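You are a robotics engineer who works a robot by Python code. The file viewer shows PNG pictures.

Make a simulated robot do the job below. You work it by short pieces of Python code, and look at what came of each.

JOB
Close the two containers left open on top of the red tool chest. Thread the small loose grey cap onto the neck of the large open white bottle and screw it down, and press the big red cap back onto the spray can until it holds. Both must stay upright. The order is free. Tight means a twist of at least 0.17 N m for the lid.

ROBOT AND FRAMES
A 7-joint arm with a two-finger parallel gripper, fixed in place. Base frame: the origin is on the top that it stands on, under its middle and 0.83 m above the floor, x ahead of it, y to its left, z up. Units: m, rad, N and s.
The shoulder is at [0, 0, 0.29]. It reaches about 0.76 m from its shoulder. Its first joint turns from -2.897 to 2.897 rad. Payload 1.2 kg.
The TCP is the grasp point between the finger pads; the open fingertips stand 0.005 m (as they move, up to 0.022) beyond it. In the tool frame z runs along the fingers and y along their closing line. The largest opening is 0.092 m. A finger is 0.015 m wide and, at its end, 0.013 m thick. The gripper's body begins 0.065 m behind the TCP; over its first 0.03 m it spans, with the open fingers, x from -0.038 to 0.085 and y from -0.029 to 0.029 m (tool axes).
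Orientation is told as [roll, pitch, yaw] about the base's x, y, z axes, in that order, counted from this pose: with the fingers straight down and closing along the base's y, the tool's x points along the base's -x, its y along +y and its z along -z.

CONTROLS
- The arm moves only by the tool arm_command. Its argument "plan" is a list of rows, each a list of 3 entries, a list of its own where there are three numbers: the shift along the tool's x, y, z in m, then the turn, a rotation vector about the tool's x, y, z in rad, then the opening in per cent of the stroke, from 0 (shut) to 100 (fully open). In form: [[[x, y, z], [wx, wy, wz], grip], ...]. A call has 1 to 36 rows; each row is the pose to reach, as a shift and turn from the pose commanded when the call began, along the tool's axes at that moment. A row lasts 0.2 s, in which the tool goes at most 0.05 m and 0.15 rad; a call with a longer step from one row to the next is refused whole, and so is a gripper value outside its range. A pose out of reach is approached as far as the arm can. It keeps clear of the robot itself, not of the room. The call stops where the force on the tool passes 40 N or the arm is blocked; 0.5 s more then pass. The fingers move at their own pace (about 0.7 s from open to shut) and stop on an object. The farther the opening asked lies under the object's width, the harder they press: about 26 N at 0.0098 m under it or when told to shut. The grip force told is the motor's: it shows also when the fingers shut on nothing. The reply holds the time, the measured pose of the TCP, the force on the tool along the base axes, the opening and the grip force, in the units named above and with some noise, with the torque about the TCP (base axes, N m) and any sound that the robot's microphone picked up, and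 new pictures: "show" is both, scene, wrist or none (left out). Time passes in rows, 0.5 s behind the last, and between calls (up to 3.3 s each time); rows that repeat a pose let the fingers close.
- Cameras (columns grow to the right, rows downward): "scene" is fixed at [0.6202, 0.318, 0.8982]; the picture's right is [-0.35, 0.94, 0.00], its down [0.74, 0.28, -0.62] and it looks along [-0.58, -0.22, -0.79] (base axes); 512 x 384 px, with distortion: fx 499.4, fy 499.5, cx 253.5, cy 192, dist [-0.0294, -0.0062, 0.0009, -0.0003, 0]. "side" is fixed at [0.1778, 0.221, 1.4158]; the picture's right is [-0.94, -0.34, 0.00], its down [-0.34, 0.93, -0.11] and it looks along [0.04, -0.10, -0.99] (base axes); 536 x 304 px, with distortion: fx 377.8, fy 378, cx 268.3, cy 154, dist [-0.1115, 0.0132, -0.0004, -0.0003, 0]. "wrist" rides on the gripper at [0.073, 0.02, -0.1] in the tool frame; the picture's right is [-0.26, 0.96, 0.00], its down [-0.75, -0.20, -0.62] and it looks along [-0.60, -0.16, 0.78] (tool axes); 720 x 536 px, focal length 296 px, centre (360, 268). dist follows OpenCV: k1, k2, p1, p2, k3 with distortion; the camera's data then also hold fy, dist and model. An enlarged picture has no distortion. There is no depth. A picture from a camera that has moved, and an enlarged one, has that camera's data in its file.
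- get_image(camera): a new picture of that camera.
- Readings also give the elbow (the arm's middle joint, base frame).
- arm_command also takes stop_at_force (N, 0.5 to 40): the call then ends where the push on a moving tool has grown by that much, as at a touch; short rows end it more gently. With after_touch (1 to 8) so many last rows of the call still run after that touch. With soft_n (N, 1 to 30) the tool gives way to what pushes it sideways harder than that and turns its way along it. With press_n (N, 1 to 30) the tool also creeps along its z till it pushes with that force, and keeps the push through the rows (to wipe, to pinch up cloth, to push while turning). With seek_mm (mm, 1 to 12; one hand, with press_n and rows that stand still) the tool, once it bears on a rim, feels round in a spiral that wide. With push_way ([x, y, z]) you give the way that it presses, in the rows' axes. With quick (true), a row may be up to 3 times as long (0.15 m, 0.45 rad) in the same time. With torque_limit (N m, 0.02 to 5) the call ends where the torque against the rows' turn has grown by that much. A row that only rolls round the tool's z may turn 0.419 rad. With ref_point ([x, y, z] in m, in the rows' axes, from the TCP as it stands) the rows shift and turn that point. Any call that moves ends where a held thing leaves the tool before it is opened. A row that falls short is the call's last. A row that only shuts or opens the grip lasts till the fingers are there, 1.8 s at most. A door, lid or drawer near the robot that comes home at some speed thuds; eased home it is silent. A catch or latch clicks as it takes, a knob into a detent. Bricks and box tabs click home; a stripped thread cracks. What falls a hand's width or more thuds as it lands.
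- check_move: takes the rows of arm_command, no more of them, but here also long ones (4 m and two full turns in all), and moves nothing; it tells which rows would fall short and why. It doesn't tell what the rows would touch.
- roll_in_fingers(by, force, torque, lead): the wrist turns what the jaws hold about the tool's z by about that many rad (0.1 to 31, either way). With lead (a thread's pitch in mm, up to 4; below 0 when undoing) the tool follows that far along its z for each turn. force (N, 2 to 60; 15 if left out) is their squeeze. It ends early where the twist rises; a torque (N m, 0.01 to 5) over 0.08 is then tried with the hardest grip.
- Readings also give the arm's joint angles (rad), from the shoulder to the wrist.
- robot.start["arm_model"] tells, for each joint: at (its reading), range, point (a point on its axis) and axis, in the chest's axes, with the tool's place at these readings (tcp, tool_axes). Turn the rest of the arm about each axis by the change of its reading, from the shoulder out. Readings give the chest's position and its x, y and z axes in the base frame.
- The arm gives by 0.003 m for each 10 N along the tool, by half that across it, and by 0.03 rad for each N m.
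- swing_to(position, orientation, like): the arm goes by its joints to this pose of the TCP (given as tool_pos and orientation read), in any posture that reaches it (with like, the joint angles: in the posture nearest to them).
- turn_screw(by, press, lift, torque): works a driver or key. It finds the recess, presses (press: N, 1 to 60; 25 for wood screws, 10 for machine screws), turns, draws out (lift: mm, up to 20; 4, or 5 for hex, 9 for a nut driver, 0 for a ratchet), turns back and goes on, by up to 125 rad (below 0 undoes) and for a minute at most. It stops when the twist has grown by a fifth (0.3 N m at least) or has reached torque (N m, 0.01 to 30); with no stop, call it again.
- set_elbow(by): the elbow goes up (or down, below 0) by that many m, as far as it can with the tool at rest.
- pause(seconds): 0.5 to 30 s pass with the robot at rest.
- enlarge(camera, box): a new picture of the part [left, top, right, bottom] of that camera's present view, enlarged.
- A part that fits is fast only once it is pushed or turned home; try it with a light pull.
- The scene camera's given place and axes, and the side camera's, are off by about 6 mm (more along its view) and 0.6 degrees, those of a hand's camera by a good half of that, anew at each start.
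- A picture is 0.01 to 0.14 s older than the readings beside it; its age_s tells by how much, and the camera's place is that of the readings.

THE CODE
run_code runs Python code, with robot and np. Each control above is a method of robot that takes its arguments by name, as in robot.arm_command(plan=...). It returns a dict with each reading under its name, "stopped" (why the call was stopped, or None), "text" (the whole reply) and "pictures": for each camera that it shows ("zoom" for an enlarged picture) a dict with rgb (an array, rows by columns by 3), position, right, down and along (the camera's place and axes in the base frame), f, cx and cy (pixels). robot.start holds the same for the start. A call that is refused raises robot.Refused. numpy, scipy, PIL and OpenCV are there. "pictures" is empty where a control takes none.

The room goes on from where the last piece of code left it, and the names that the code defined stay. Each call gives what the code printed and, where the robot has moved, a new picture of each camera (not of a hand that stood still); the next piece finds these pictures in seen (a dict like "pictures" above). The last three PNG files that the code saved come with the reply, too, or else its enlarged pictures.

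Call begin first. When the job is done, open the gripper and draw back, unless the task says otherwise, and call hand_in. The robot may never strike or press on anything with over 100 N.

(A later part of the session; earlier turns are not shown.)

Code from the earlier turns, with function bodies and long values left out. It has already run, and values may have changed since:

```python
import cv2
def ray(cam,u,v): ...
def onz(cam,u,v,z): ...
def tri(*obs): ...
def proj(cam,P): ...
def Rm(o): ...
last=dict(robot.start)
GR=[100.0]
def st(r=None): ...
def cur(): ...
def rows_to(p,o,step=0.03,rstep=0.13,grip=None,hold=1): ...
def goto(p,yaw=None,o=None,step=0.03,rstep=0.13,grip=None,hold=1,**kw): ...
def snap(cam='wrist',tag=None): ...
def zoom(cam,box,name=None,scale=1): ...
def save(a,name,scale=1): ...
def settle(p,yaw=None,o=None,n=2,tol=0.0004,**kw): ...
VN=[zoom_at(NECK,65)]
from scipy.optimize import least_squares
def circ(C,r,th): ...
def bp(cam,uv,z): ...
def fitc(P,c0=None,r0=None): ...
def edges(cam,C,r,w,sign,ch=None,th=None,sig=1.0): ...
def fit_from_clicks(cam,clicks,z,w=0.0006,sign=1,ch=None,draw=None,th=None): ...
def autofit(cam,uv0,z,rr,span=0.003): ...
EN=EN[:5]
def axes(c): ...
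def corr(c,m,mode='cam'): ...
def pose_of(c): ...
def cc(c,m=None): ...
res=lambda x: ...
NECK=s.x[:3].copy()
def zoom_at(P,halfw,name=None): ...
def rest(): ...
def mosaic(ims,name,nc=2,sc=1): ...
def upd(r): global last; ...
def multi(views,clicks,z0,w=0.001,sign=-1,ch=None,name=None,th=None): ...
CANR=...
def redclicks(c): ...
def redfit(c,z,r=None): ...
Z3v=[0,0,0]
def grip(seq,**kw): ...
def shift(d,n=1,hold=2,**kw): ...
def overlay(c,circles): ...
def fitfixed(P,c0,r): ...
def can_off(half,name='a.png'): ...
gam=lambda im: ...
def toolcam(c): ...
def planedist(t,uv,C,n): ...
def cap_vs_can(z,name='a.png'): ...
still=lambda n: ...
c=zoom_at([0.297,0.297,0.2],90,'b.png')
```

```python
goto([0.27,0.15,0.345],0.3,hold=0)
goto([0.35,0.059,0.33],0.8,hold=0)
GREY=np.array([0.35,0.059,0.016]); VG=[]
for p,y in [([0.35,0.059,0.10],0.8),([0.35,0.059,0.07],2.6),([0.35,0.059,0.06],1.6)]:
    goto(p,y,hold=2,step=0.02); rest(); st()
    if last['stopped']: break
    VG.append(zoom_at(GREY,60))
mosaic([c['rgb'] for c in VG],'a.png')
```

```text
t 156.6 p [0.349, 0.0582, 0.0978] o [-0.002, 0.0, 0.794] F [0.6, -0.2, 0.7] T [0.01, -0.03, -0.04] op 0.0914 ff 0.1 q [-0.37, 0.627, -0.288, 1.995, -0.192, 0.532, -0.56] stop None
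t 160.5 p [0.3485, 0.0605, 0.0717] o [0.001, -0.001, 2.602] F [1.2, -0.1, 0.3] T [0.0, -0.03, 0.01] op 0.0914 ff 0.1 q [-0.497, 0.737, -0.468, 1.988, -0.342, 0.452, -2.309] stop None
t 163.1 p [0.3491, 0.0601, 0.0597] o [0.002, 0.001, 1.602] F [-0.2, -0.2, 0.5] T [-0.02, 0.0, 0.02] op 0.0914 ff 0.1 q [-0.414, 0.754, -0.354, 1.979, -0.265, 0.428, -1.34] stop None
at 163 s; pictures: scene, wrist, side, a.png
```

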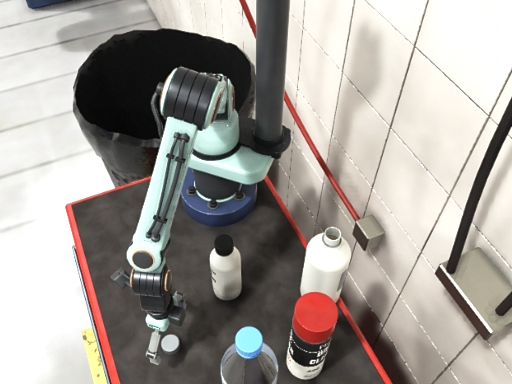

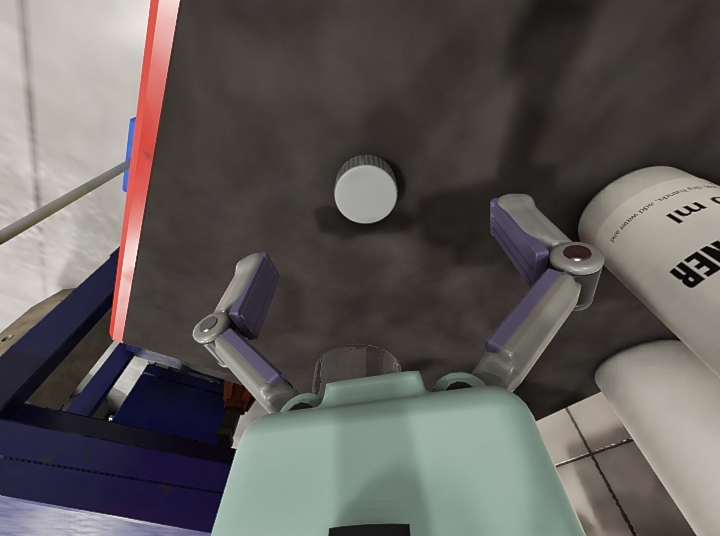

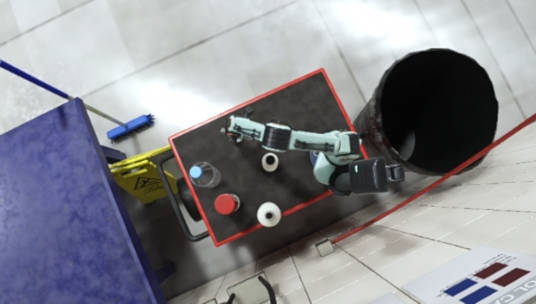

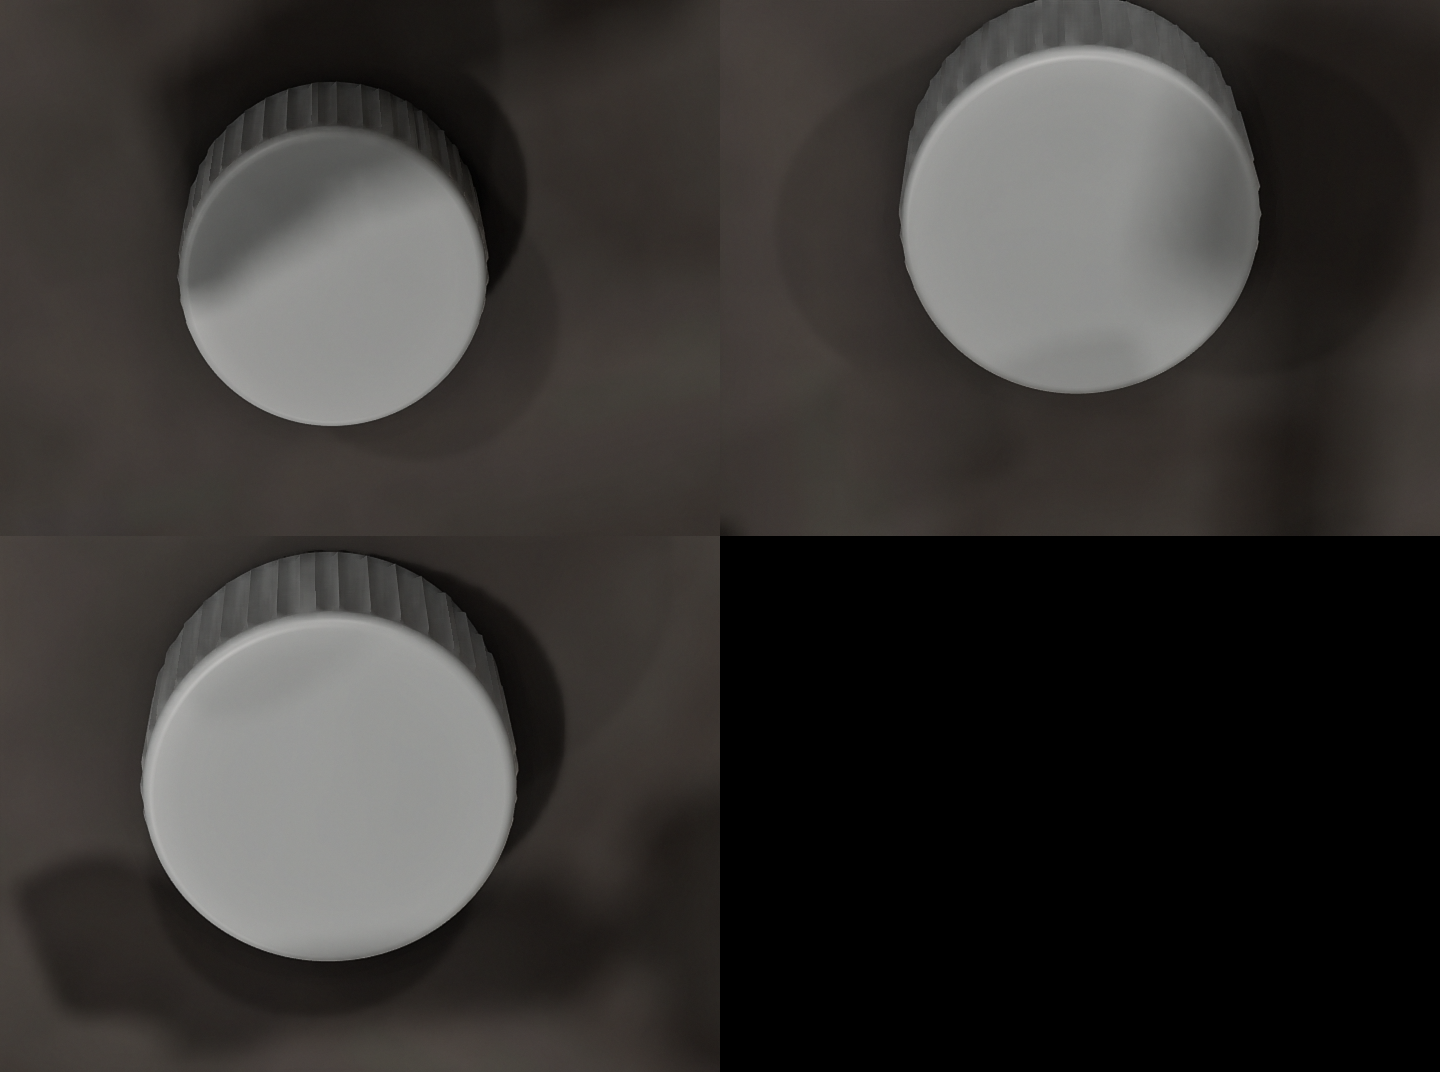

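```python
GC=multi(VG,[[(333,126),(181,278),(332,426),(486,275)],[(362,45),(182,217),(357,393),(539,217)],[(330,75),(143,252),(328,425),(515,250)]],0.016,w=0.0007,name='a.png')
for c,(u,v) in zip(VG[::2],[(333,82),(330,16)]):
    k=cc(c); x=fitc(bp(k,edges(k,GC[:3],GC[3],0.0015,-1),GC[2]))[0]; o,d=ray(k,u,v)
    s=least_squares(lambda t:np.linalg.norm((o+d*t[0])[:2]-x[:2])-x[2],[0.14]); print('bottom z',(o+d*s.x[0])[2])
goto([0.365,0.01,0.05],1.6,grip=35,hold=3); st()
shift([0,0,-0.04],n=20,hold=0,stop_at_force=3); st(); rest(); st(); print(last['mean force'])
ct=zoom_at(cur()[0]-[0,0,0.015],110,'b.png'); print(pose_of(ct)[0])
shift([0,0,0.035],n=3); st()
```

```text
fit [0.3529 0.057  0.016  0.0163] per view (mm)
 [[-0.1046  0.1671 -0.0971]
 [-0.0172 -0.4749  0.5144]
 [-0.0725  0.0059  0.0147]]
bottom z 0.0008967145721670566
bottom z 0.0010080325829373016
t 164.2 p [0.3667, 0.0079, 0.0502] o [0.002, -0.001, 1.602] F [0.6, -0.4, 0.2] T [-0.01, -0.01, 0.0] op 0.0324 ff 0.1 q [-0.293, 0.813, -0.403, 1.918, -0.321, 0.433, -1.454] stop None
  >> stopped in row 17: the force on the tool changed by as much as was asked; the commanded pose now lies on the row's line, as far along as the tool got
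STOPPED stopped in row 17: the force on the tool changed by as much as was asked; the commanded pose now lies on the row's line, as far along as the tool got
t 168.0 p [0.368, 0.0089, 0.0213] o [0.002, -0.001, 1.601] F [-0.7, 0.7, 1.5] T [0.01, 0.0, 0.02] op 0.0324 ff 0.0 q [-0.279, 0.901, -0.382, 1.894, -0.319, 0.368, -1.449] stop stopped in row 17: the force on the tool changed by as much as was asked; the commanded pose now lies on the row's line, as far along as the tool got
t 168.5 p [0.368, 0.0089, 0.0213] o [0.002, -0.001, 1.601] F [-0.7, -0.3, 0.9] T [-0.03, 0.02, -0.03] op 0.0324 ff 0.0 q [-0.279, 0.901, -0.382, 1.894, -0.319, 0.368, -1.449] stop None
[-0.03, -0.01, 1.13]
[0.3681 0.0096 0.0219]
t 169.7 p [0.3665, 0.0092, 0.0568] o [0.002, -0.001, 1.602] F [-0.1, -1.0, -0.6] T [0.02, 0.01, -0.02] op 0.0324 ff 0.1 q [-0.295, 0.796, -0.403, 1.923, -0.318, 0.447, -1.457] stop None
at 170 s; pictures: scene, wrist, side, a.png, b.png
```

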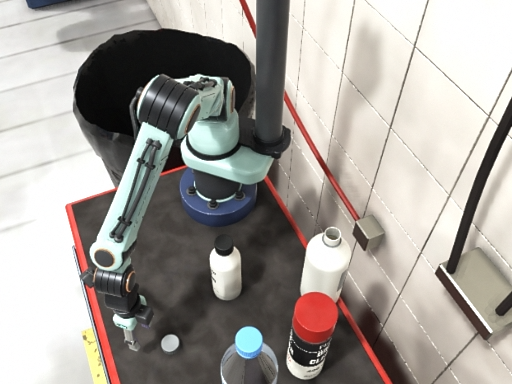

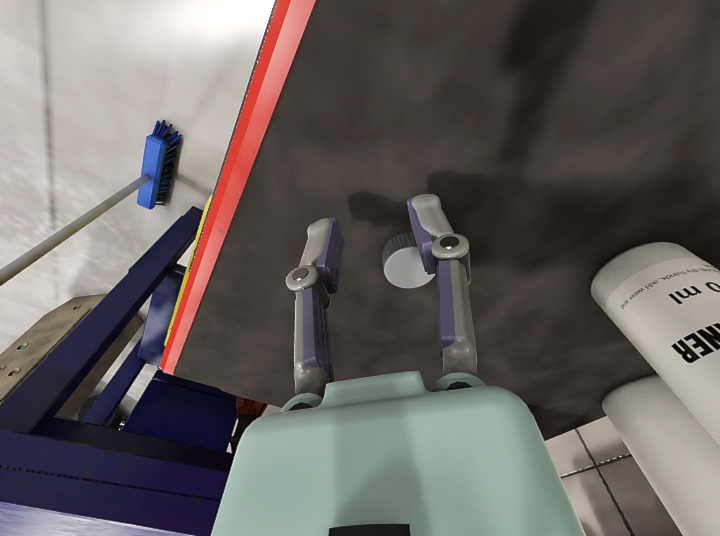

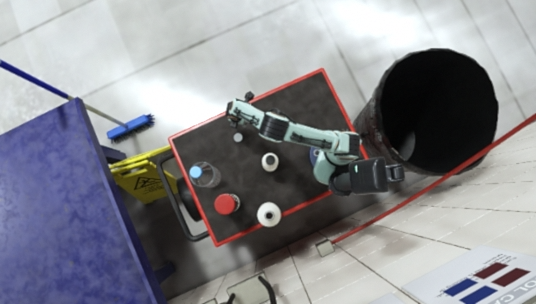

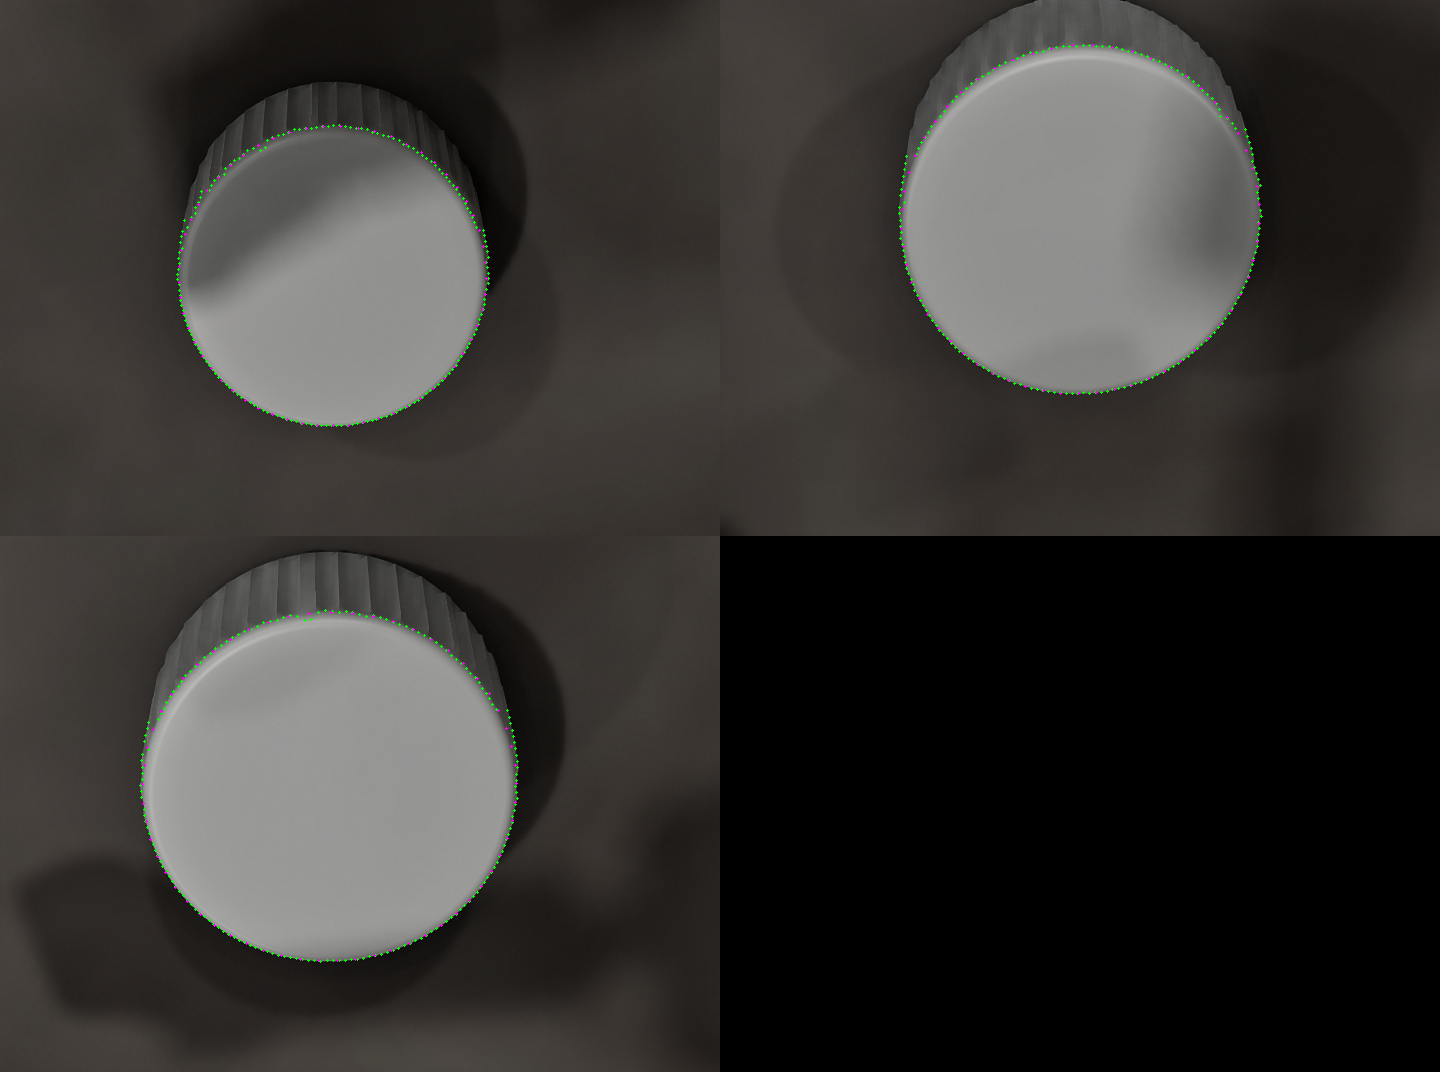

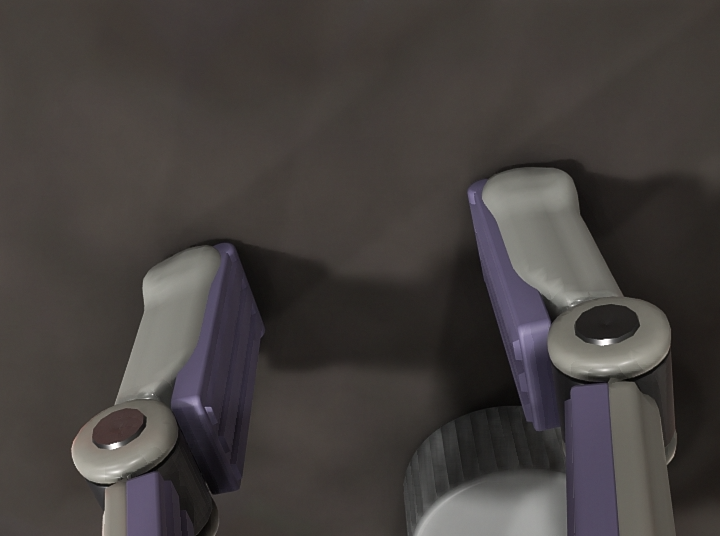

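```python
goto([0.3529,0.057,0.055],1.6,grip=52,hold=3); st()
goto([0.3529,0.057,0.0255],1.6,step=0.004,hold=2,stop_at_force=4); rest(); st()
def grey_in_tool(name='a.png',ztop=-0.009):
    p,R=cur(); c=zoom_at(p+R@[0,0,0.012],90); t=toolcam(c)
    th=np.concatenate([np.linspace(-0.9,0.6,40),np.pi-0.19+np.linspace(-0.8,0.8,40)])
    x=np.array([0,0,0.0163])
    for w in (0.004,0.0008):
        uv=edges(t,[x[0],x[1],ztop],x[2],w,-1,None,th); x,f=fitc(bp(t,uv,ztop),x,x[2])
    o=t['position']; k=GC[3]/x[2]; C=o+(np.array([x[0],x[1],ztop])-o)*k
    im=c['rgb'].copy()
    for u,w in uv: cv2.circle(im,(int(u),int(w)),1,(0,255,0),-1)
    save(im,name); print('at given z',x,'by size',C,'res',np.median(abs(f)),'pose',pose_of(c)[0]); return x,C,c
x,C,c=grey_in_tool(ztop=0.016-cur()[0][2])
```

```text
t 170.8 p [0.3529, 0.0542, 0.0548] o [-0.006, -0.003, 1.599] F [0.2, 0.1, 0.1] T [0.03, -0.01, -0.03] op 0.0472 ff 0.1 q [-0.394, 0.766, -0.347, 1.979, -0.264, 0.408, -1.354] stop None
t 173.5 p [0.3527, 0.0595, 0.0262] o [0.003, 0.0, 1.598] F [-1.0, 0.5, -0.2] T [0.03, -0.01, 0.01] op 0.0472 ff 0.1 q [-0.389, 0.859, -0.323, 1.943, -0.26, 0.36, -1.333] stop None
at given z [-0.0035 -0.0003  0.0164] by size [-0.0038 -0.0003 -0.0096] res 2.5927622746217682e-05 pose [0.3524 0.0602 0.0264]
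at 174 s; pictures: scene, wrist, side, a.png
```

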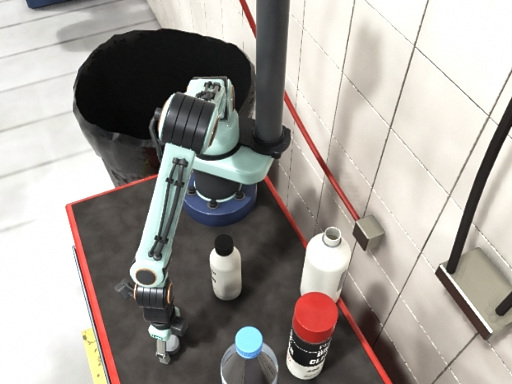

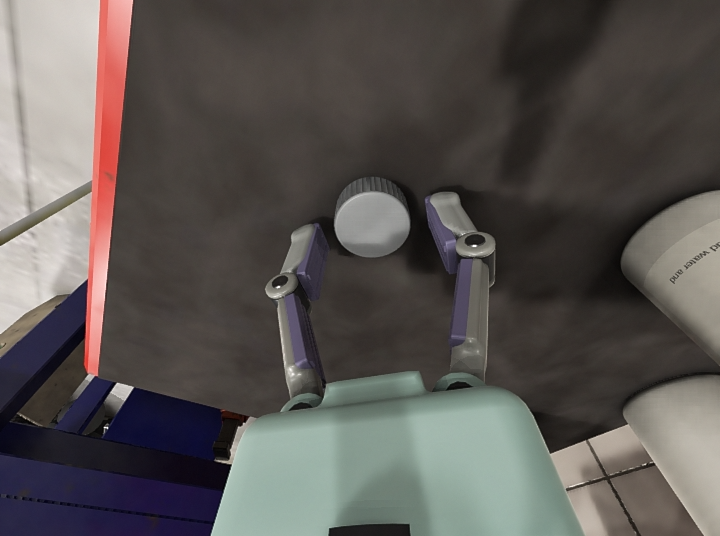

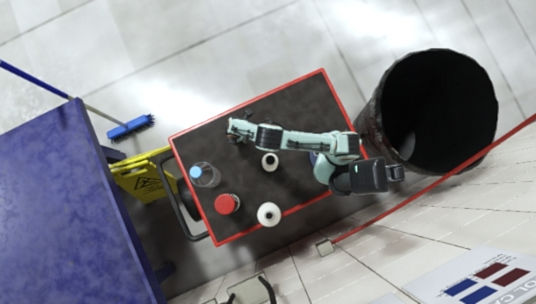

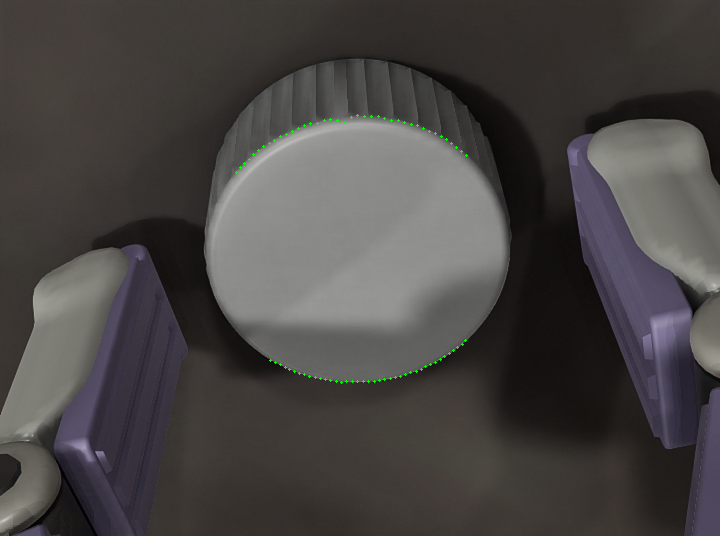

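```python
def tshift(d,n=1,hold=2,**kw): return shift(cur()[1]@np.array(d,float),n,hold,**kw)
for it in range(4):
    e=(np.array(x[:2])+C[:2])/2; dz=cur()[0][2]-0.0248
    if abs(e[0])<0.0005 and abs(e[1])<0.001 and abs(dz)<0.0008: break
    tshift([-e[0]*0.75,e[1]*0.75,dz*0.6],n=2); rest(); st()
    x,C,c=grey_in_tool(ztop=0.016-cur()[0][2])
```

```text
t 174.9 p [0.3527, 0.0575, 0.0241] o [0.003, 0.0, 1.598] F [0.2, 0.0, 0.5] T [-0.02, -0.03, -0.03] op 0.0472 ff 0.1 q [-0.384, 0.864, -0.325, 1.943, -0.264, 0.353, -1.34] stop None
at given z [-0.0007 -0.0005  0.0164] by size [-0.0009 -0.0004 -0.0077] res 3.27568154728855e-05 pose [0.3527 0.0577 0.025 ]
t 176.3 p [0.3538, 0.0569, 0.0252] o [0.003, 0.0, 1.598] F [0.1, -0.2, 0.8] T [-0.02, -0.03, -0.02] op 0.0472 ff 0.0 q [-0.382, 0.862, -0.326, 1.943, -0.264, 0.356, -1.342] stop None
at given z [ 0.0004 -0.0002  0.0164] by size [ 0.0001 -0.0001 -0.0087] res 3.436672060767171e-05 pose [0.3543 0.0565 0.0252]
at 176 s; pictures: scene, wrist, side, a.png
```

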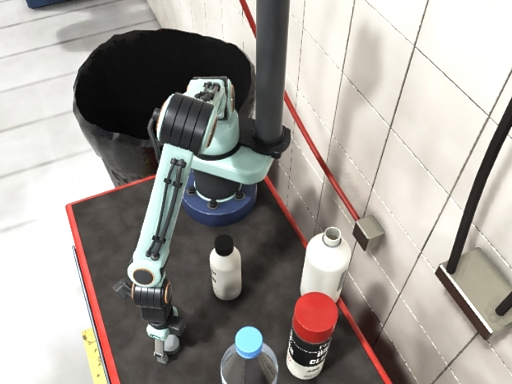

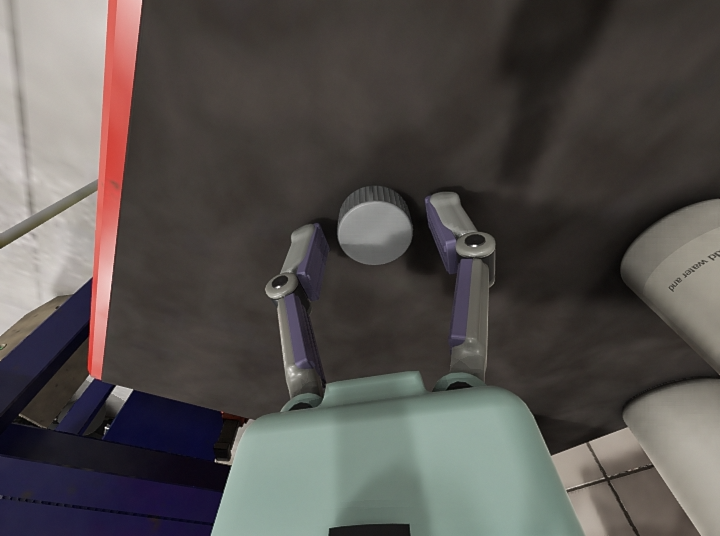

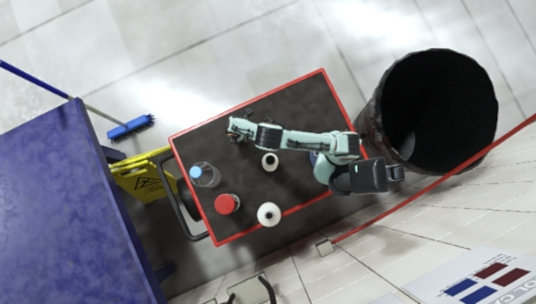

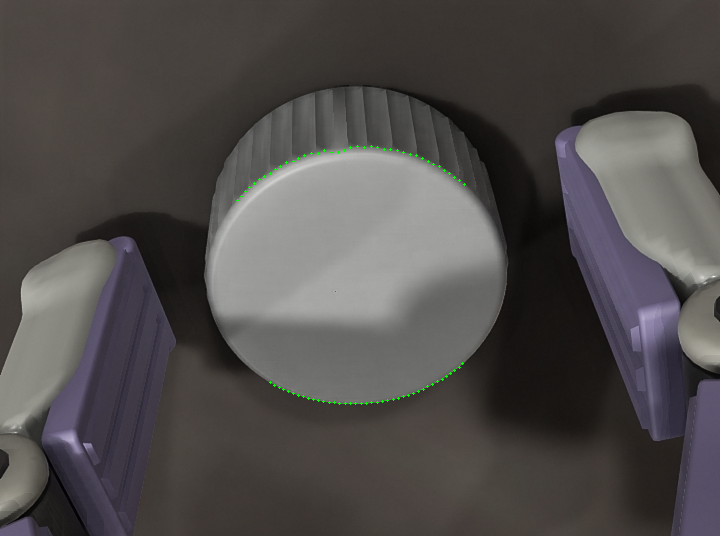

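```python
cpre=c
grip([45,40,36,32,28,20,0,0]); st()
x,C,c0=grey_in_tool(ztop=-0.009)
shift([0,0,0.05],n=5); rest(); st()
x,C,c1=grey_in_tool(ztop=-0.009)
mosaic([c0['rgb'],c1['rgb']],'a.png')
```

```text
t 178.7 p [0.3537, 0.0569, 0.0253] o [0.003, 0.0, 1.598] F [0.1, -0.2, 0.0] T [0.04, 0.02, 0.01] op 0.0323 ff 24.9 q [-0.382, 0.862, -0.326, 1.943, -0.264, 0.356, -1.342] stop None
at given z [ 0.0002 -0.0001  0.0163] by size [ 0.0001 -0.     -0.0088] res 3.232045512981292e-05 pose [0.3542 0.0565 0.0253]
t 180.7 p [0.3537, 0.0547, 0.0755] o [0.003, 0.0, 1.598] F [0.3, -0.4, -0.4] T [0.01, -0.02, 0.01] op 0.0323 ff 25.2 q [-0.398, 0.712, -0.351, 1.967, -0.257, 0.483, -1.353] stop None
at given z [ 0.0002 -0.0001  0.0164] by size [ 0.     -0.     -0.0087] res 2.4789272188841666e-05 pose [0.354  0.0554 0.0755]
at 181 s; pictures: scene, wrist, side, a.png
```

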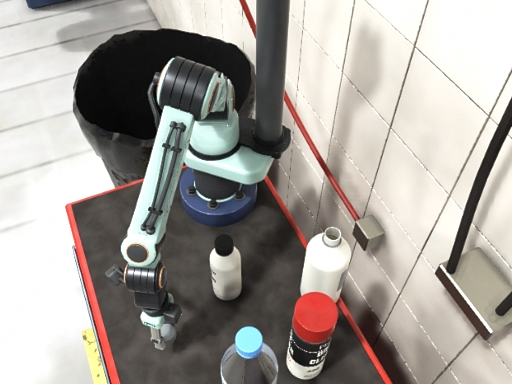

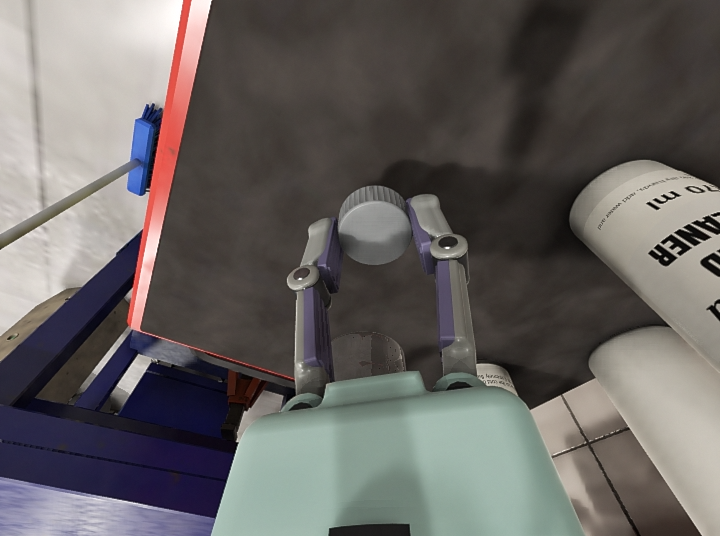

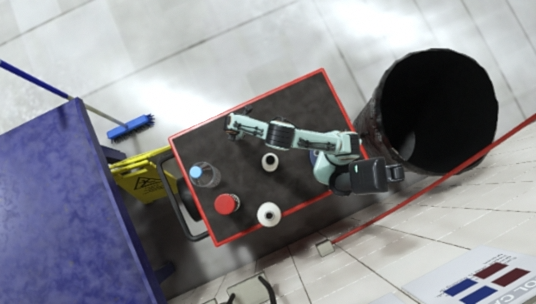

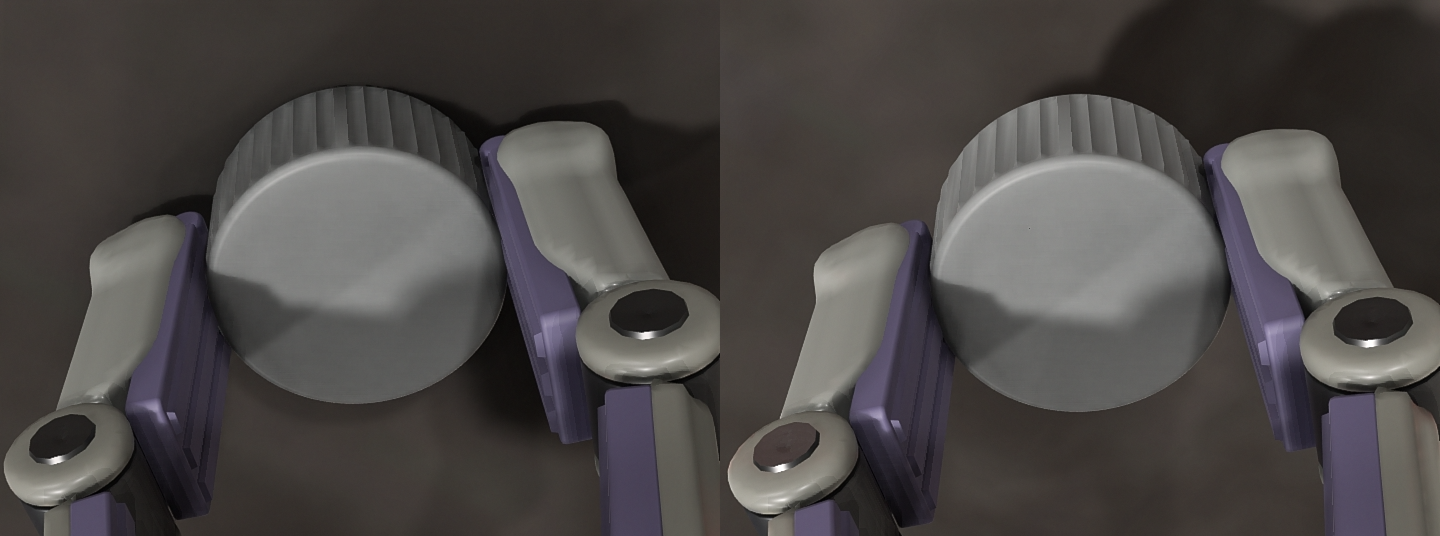

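```python
goto([0.33,0.055,0.33],1.6,hold=0)
goto([0.22,0.16,0.34],2.4,hold=0)
goto([0.1484,0.2821,0.32],3.7,hold=2); rest(); st(); print(last['text'])
c=zoom_at(NECK,70); save(overlay(c,[(NECK,0.0123,(0,255,0))]),'a.png')
```

```text
t 188.1 p [0.1493, 0.2812, 0.3214] o [-0.011, 0.001, -2.581] F [0.1, 0.4, -0.6] T [-0.01, -0.03, -0.03] op 0.0323 ff 24.9 q [-0.974, 0.075, 0.11, 1.826, -0.002, 1.236, -2.618] stop None
clock: 188.1
tool_pos: [0.1493, 0.2812, 0.3214]
orientation: [-0.011, 0.001, -2.581]
ft_force: [0.1, 0.4, -0.6]
mean force: [-0.2, 0.11, -0.2]
wrist_torque: [-0.01, -0.03, -0.03]
opening: 0.0323
finger_force: 24.9
joint angles: [-0.974, 0.075, 0.11, 1.826, -0.002, 1.236, -2.618]
elbow: [0.0257, 0.0465, 0.5765]
chest position: [0.0, 0.0002, 0.2904]
chest axes: [[1.0, 0.0, 0.0], [0.0, 1.0, 0.0], [0.0, 0.0, 1.0]]
at 188 s; pictures: scene, wrist, side, a.png
```

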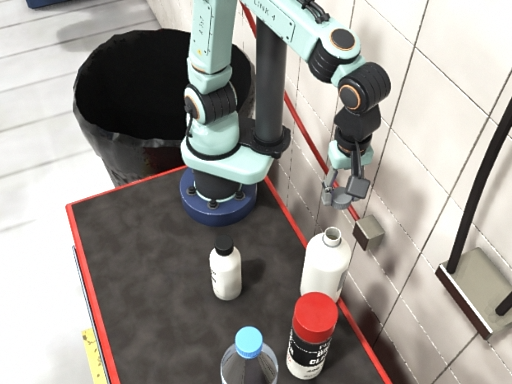

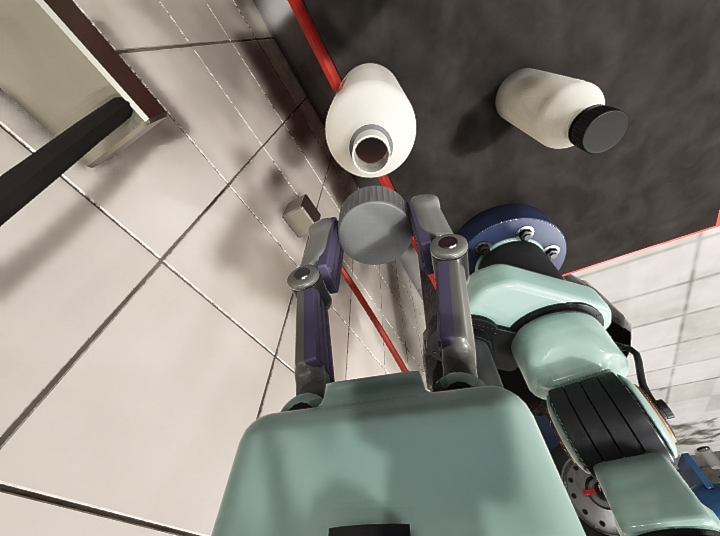

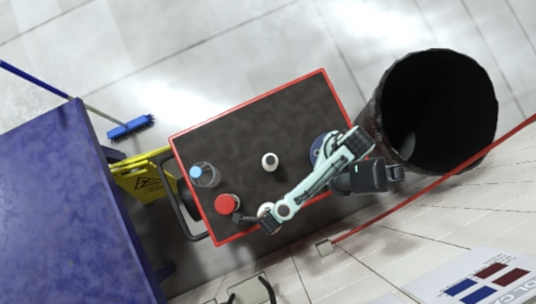

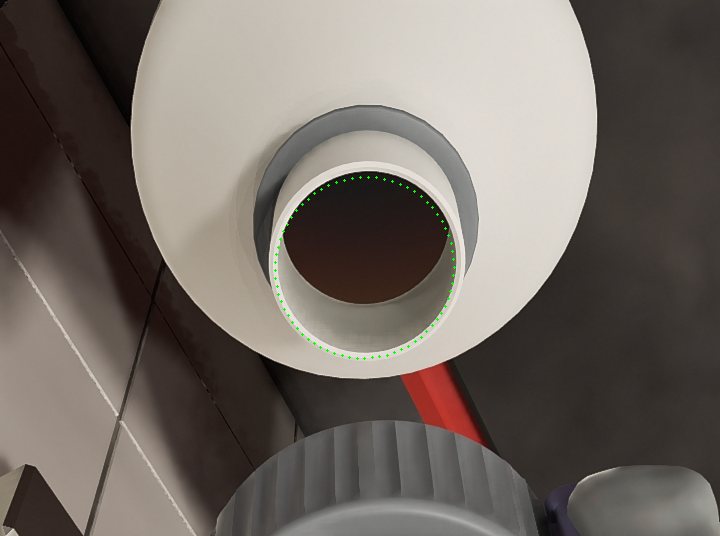

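```python
# collar circle from the earlier views
V=[cc(c) for c in VN[1:]]; E=[]
for v,uvn in zip(V,EN[1:]):
    x=fitc(bp(v,uvn,NECK[2]))[0]; a=np.arctan2(*(v['position']-NECK)[[1,0]])
    uv=edges(v,[x[0],x[1],0.192],0.0168,0.002,1,None,a+np.linspace(-1.2,1.2,40)); E.append((v,uv,x) if len(uv)>30 else None)
E=[e for e in E if e]
s=least_squares(lambda y:np.concatenate([np.linalg.norm(bp(v,uv,y[0])[:,:2]-x[:2],axis=1)-y[1] for v,uv,x in E]),[0.192,0.0168],x_scale=1e-3,loss='cauchy',f_scale=0.0002); COL=s.x.copy(); print('collar z,r',COL,np.median(abs(s.fun)))
CAPB=np.array([0,0,0.0253])
def neck_off(name='a.png',half=1.0,rim=True):
    c=zoom_at(NECK,70); v=cc(c); a=np.arctan2(*(v['position']-NECK)[[1,0]]); th=a+np.linspace(-half,half,60)
    p,R=v['tp'],v['tR']; b=p+R@CAPB; im=c['rgb'].copy(); out=[]
    for z,r,use in ((NECK[2],0.0123,rim),(COL[0],COL[1],True)):
        if not use: continue
        x=NECK[:2]
        for w in (0.0025,0.0006):
            uv=edges(v,[*x,z],r,w,1,None,th); x,f=fitfixed(bp(v,uv,z),x,r)
        for u,w in uv: cv2.circle(im,(int(u),int(w)),1,(0,255,0),-1)
        print('  circle',x,'res',round(np.median(abs(f))*1000,3),'neck-cap mm',(x-b[:2])*1000); out.append(x-b[:2])
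    print('  cap bottom',b,'tool z',R[:,2]); save(im,name); return np.mean(out,0),c
goto([0.1484,0.2821,0.248],o=[0,0,3.7],step=0.01,hold=2,stop_at_force=4); rest(); st()
off,c=neck_off()
```

```text
collar z,r [0.1912 0.0164] 4.652903738083802e-05
t 192.3 p [0.1467, 0.2818, 0.2492] o [0.007, -0.004, -2.581] F [-0.4, -0.2, -1.0] T [-0.02, 0.02, 0.02] op 0.0323 ff 24.8 q [-0.991, 0.169, 0.12, 1.991, 0.044, 0.988, -2.628] stop None
  circle [0.1482 0.282 ] res 0.015 neck-cap mm [ 1.619  -0.4139]
  circle [0.1482 0.2819] res 0.021 neck-cap mm [ 1.6136 -0.5104]
  cap bottom [0.1466 0.2824 0.2241] tool z [ 0.001  -0.0072 -1.    ]
at 192 s; pictures: scene, wrist, side, a.png
```

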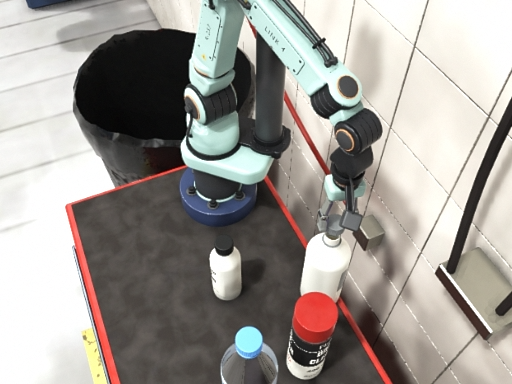

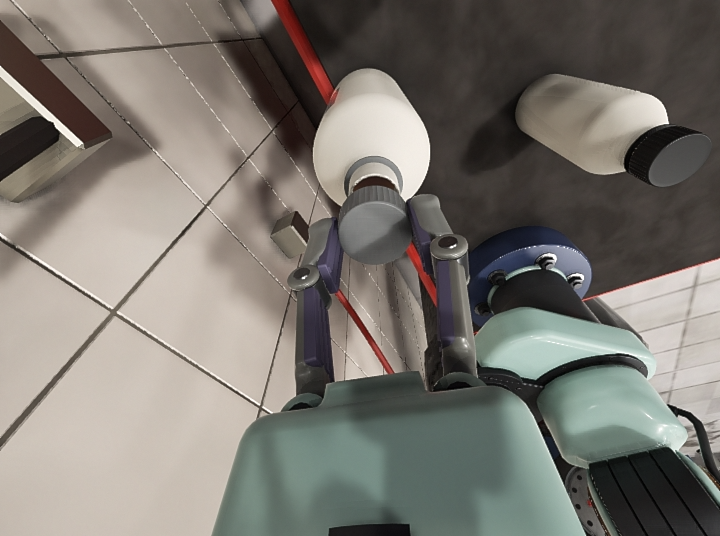

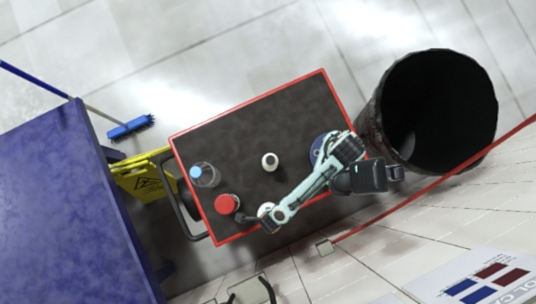

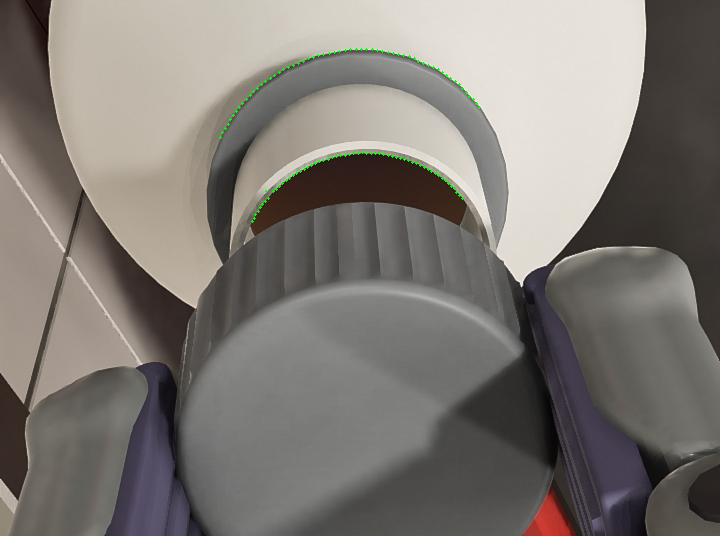

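```python
def nudge(d,level=0.0,n=2,hold=2,**kw):
    R=cur()[1]; w=np.cross(R[:,2],[0,0,-1])*level
    d=R.T@np.array(d,float); w=R.T@w
    rows=[[(d*k/n).tolist(),(w*k/n).tolist(),GR[0]] for k in range(1,n+1)]; rows+=[rows[-1]]*hold
    r=upd(robot.arm_command(plan=rows,**kw))
    return r
nudge([off[0]*0.7,off[1]*0.7,-0.010],level=0.6,n=5,stop_at_force=4); rest(); st()
off,c=neck_off(rim=False)
for it in range(4):
    if np.linalg.norm(off)<0.0005: break
    nudge([off[0]*0.7,off[1]*0.7,0],n=1); rest(); st()
    off,c=neck_off(rim=False)
zoom('scene',[305,205,365,250],'b.png',2);
```

```text
t 194.3 p [0.1493, 0.2823, 0.2376] o [0.007, -0.004, -2.581] F [-0.3, 0.6, -0.2] T [-0.02, 0.0, 0.0] op 0.0323 ff 24.9 q [-0.991, 0.192, 0.12, 2.011, 0.047, 0.946, -2.63] stop None
  circle [0.1489 0.2818] res 0.022 neck-cap mm [ 0.4938 -0.9851]
  cap bottom [0.1484 0.2828 0.213 ] tool z [ 0.0012 -0.0081 -1.    ]
t 195.5 p [0.1498, 0.2835, 0.239] o [0.007, -0.004, -2.581] F [0.2, 0.3, 0.1] T [-0.03, 0.03, 0.02] op 0.0323 ff 25.6 q [-0.988, 0.192, 0.117, 2.011, 0.045, 0.946, -2.635] stop None
  circle [0.1488 0.2827] res 0.021 neck-cap mm [-0.995  -0.4564]
  cap bottom [0.1498 0.2832 0.2135] tool z [ 0.0005 -0.0076 -1.    ]
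t 196.7 p [0.149, 0.2805, 0.2378] o [0.007, -0.004, -2.581] F [0.4, 0.2, 0.0] T [0.05, 0.0, 0.02] op 0.0323 ff 25.4 q [-0.99, 0.19, 0.119, 2.014, 0.045, 0.944, -2.632] stop None
  circle [0.1488 0.2809] res 0.02 neck-cap mm [ 0.1834 -0.0261]
  cap bottom [0.1486 0.2809 0.2128] tool z [ 0.0008 -0.0072 -1.    ]
at 197 s; pictures: scene, wrist, side, a.png, b.png
```

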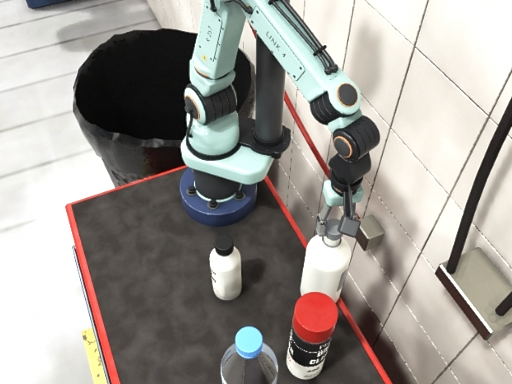

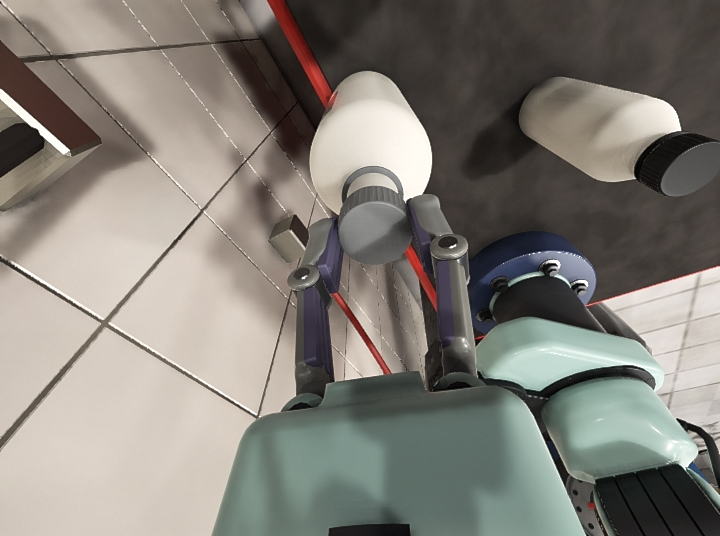

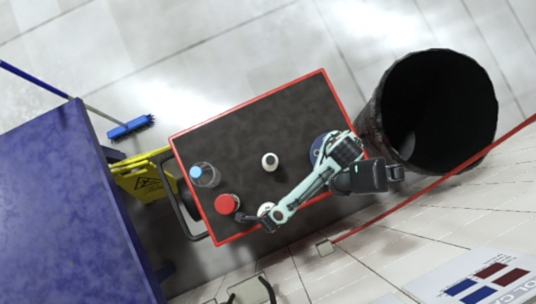

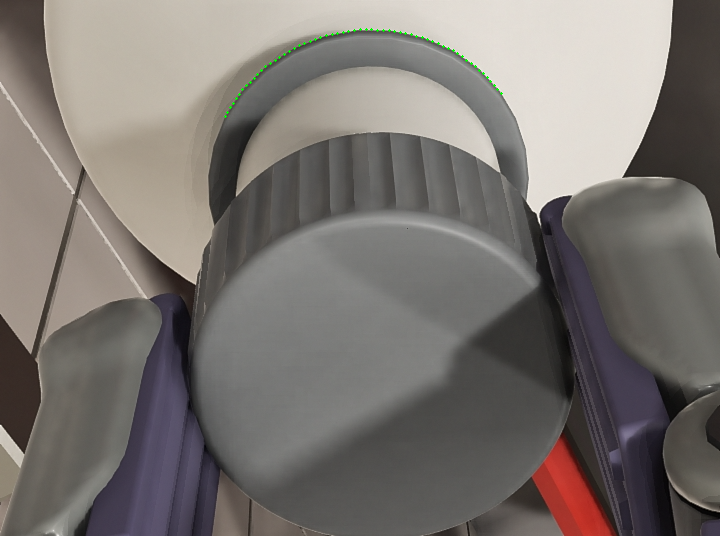

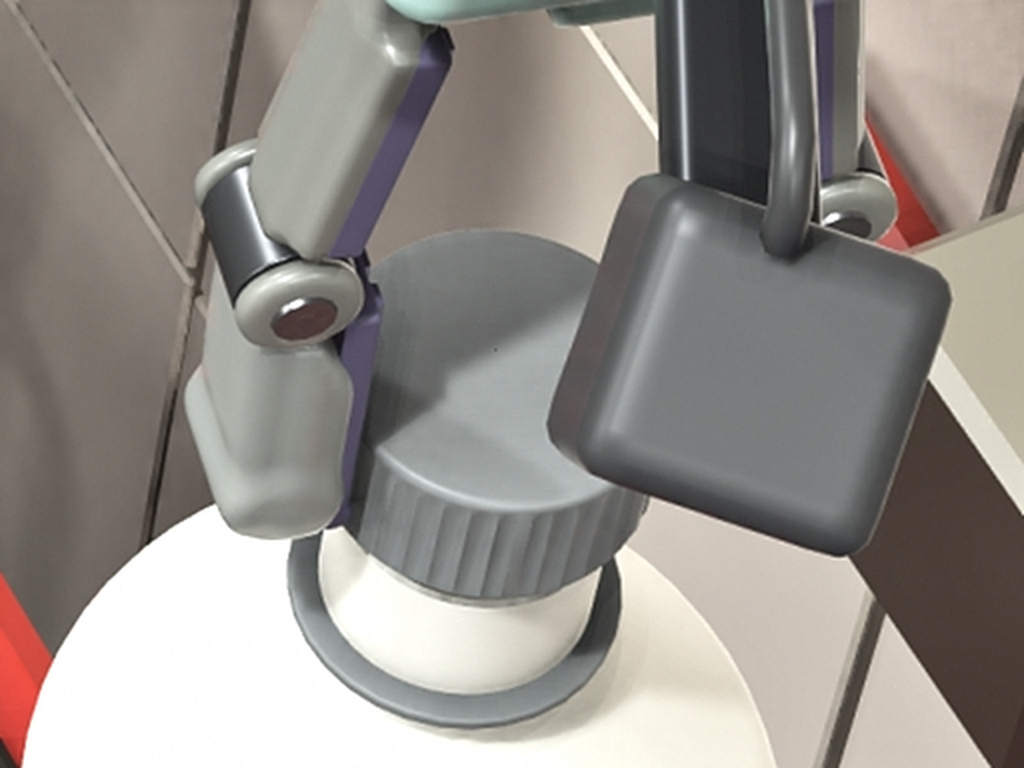

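```python
shift([0,0,-0.02],n=20,hold=0,stop_at_force=3); st(); rest(); st(); print(last['mean force'])
off,c=neck_off(rim=False)
zoom('scene',[305,205,365,250],'b.png',2);
```

```text
>> stopped in row 17: the force on the tool changed by as much as was asked; the commanded pose now lies on the row's line, as far along as the tool got
STOPPED stopped in row 17: the force on the tool changed by as much as was asked; the commanded pose now lies on the row's line, as far along as the tool got
t 200.6 p [0.1475, 0.2825, 0.2244] o [0.001, -0.001, -2.581] F [0.0, 1.0, -0.2] T [-0.03, 0.02, 0.01] op 0.0323 ff 25.5 q [-1.07, 0.211, 0.021, 2.044, 0.005, 0.887, -2.618] stop stopped in row 17: the force on the tool changed by as much as was asked; the commanded pose now lies on the row's line, as far along as the tool got
t 201.1 p [0.1479, 0.28, 0.2226] o [-0.001, -0.001, -2.581] F [-0.8, 0.9, 0.5] T [0.02, 0.03, 0.01] op 0.0323 ff 25.0 q [-1.066, 0.209, 0.019, 2.047, 0.003, 0.885, -2.618] stop None
[0.11, 0.71, 0.62]
  circle [0.1472 0.2808] res 0.027 neck-cap mm [-0.2455 -0.1582]
  cap bottom [0.1474 0.281  0.198 ] tool z [-0.0009  0.0012 -1.    ]
at 201 s; pictures: scene, wrist, side, a.png, b.png
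```

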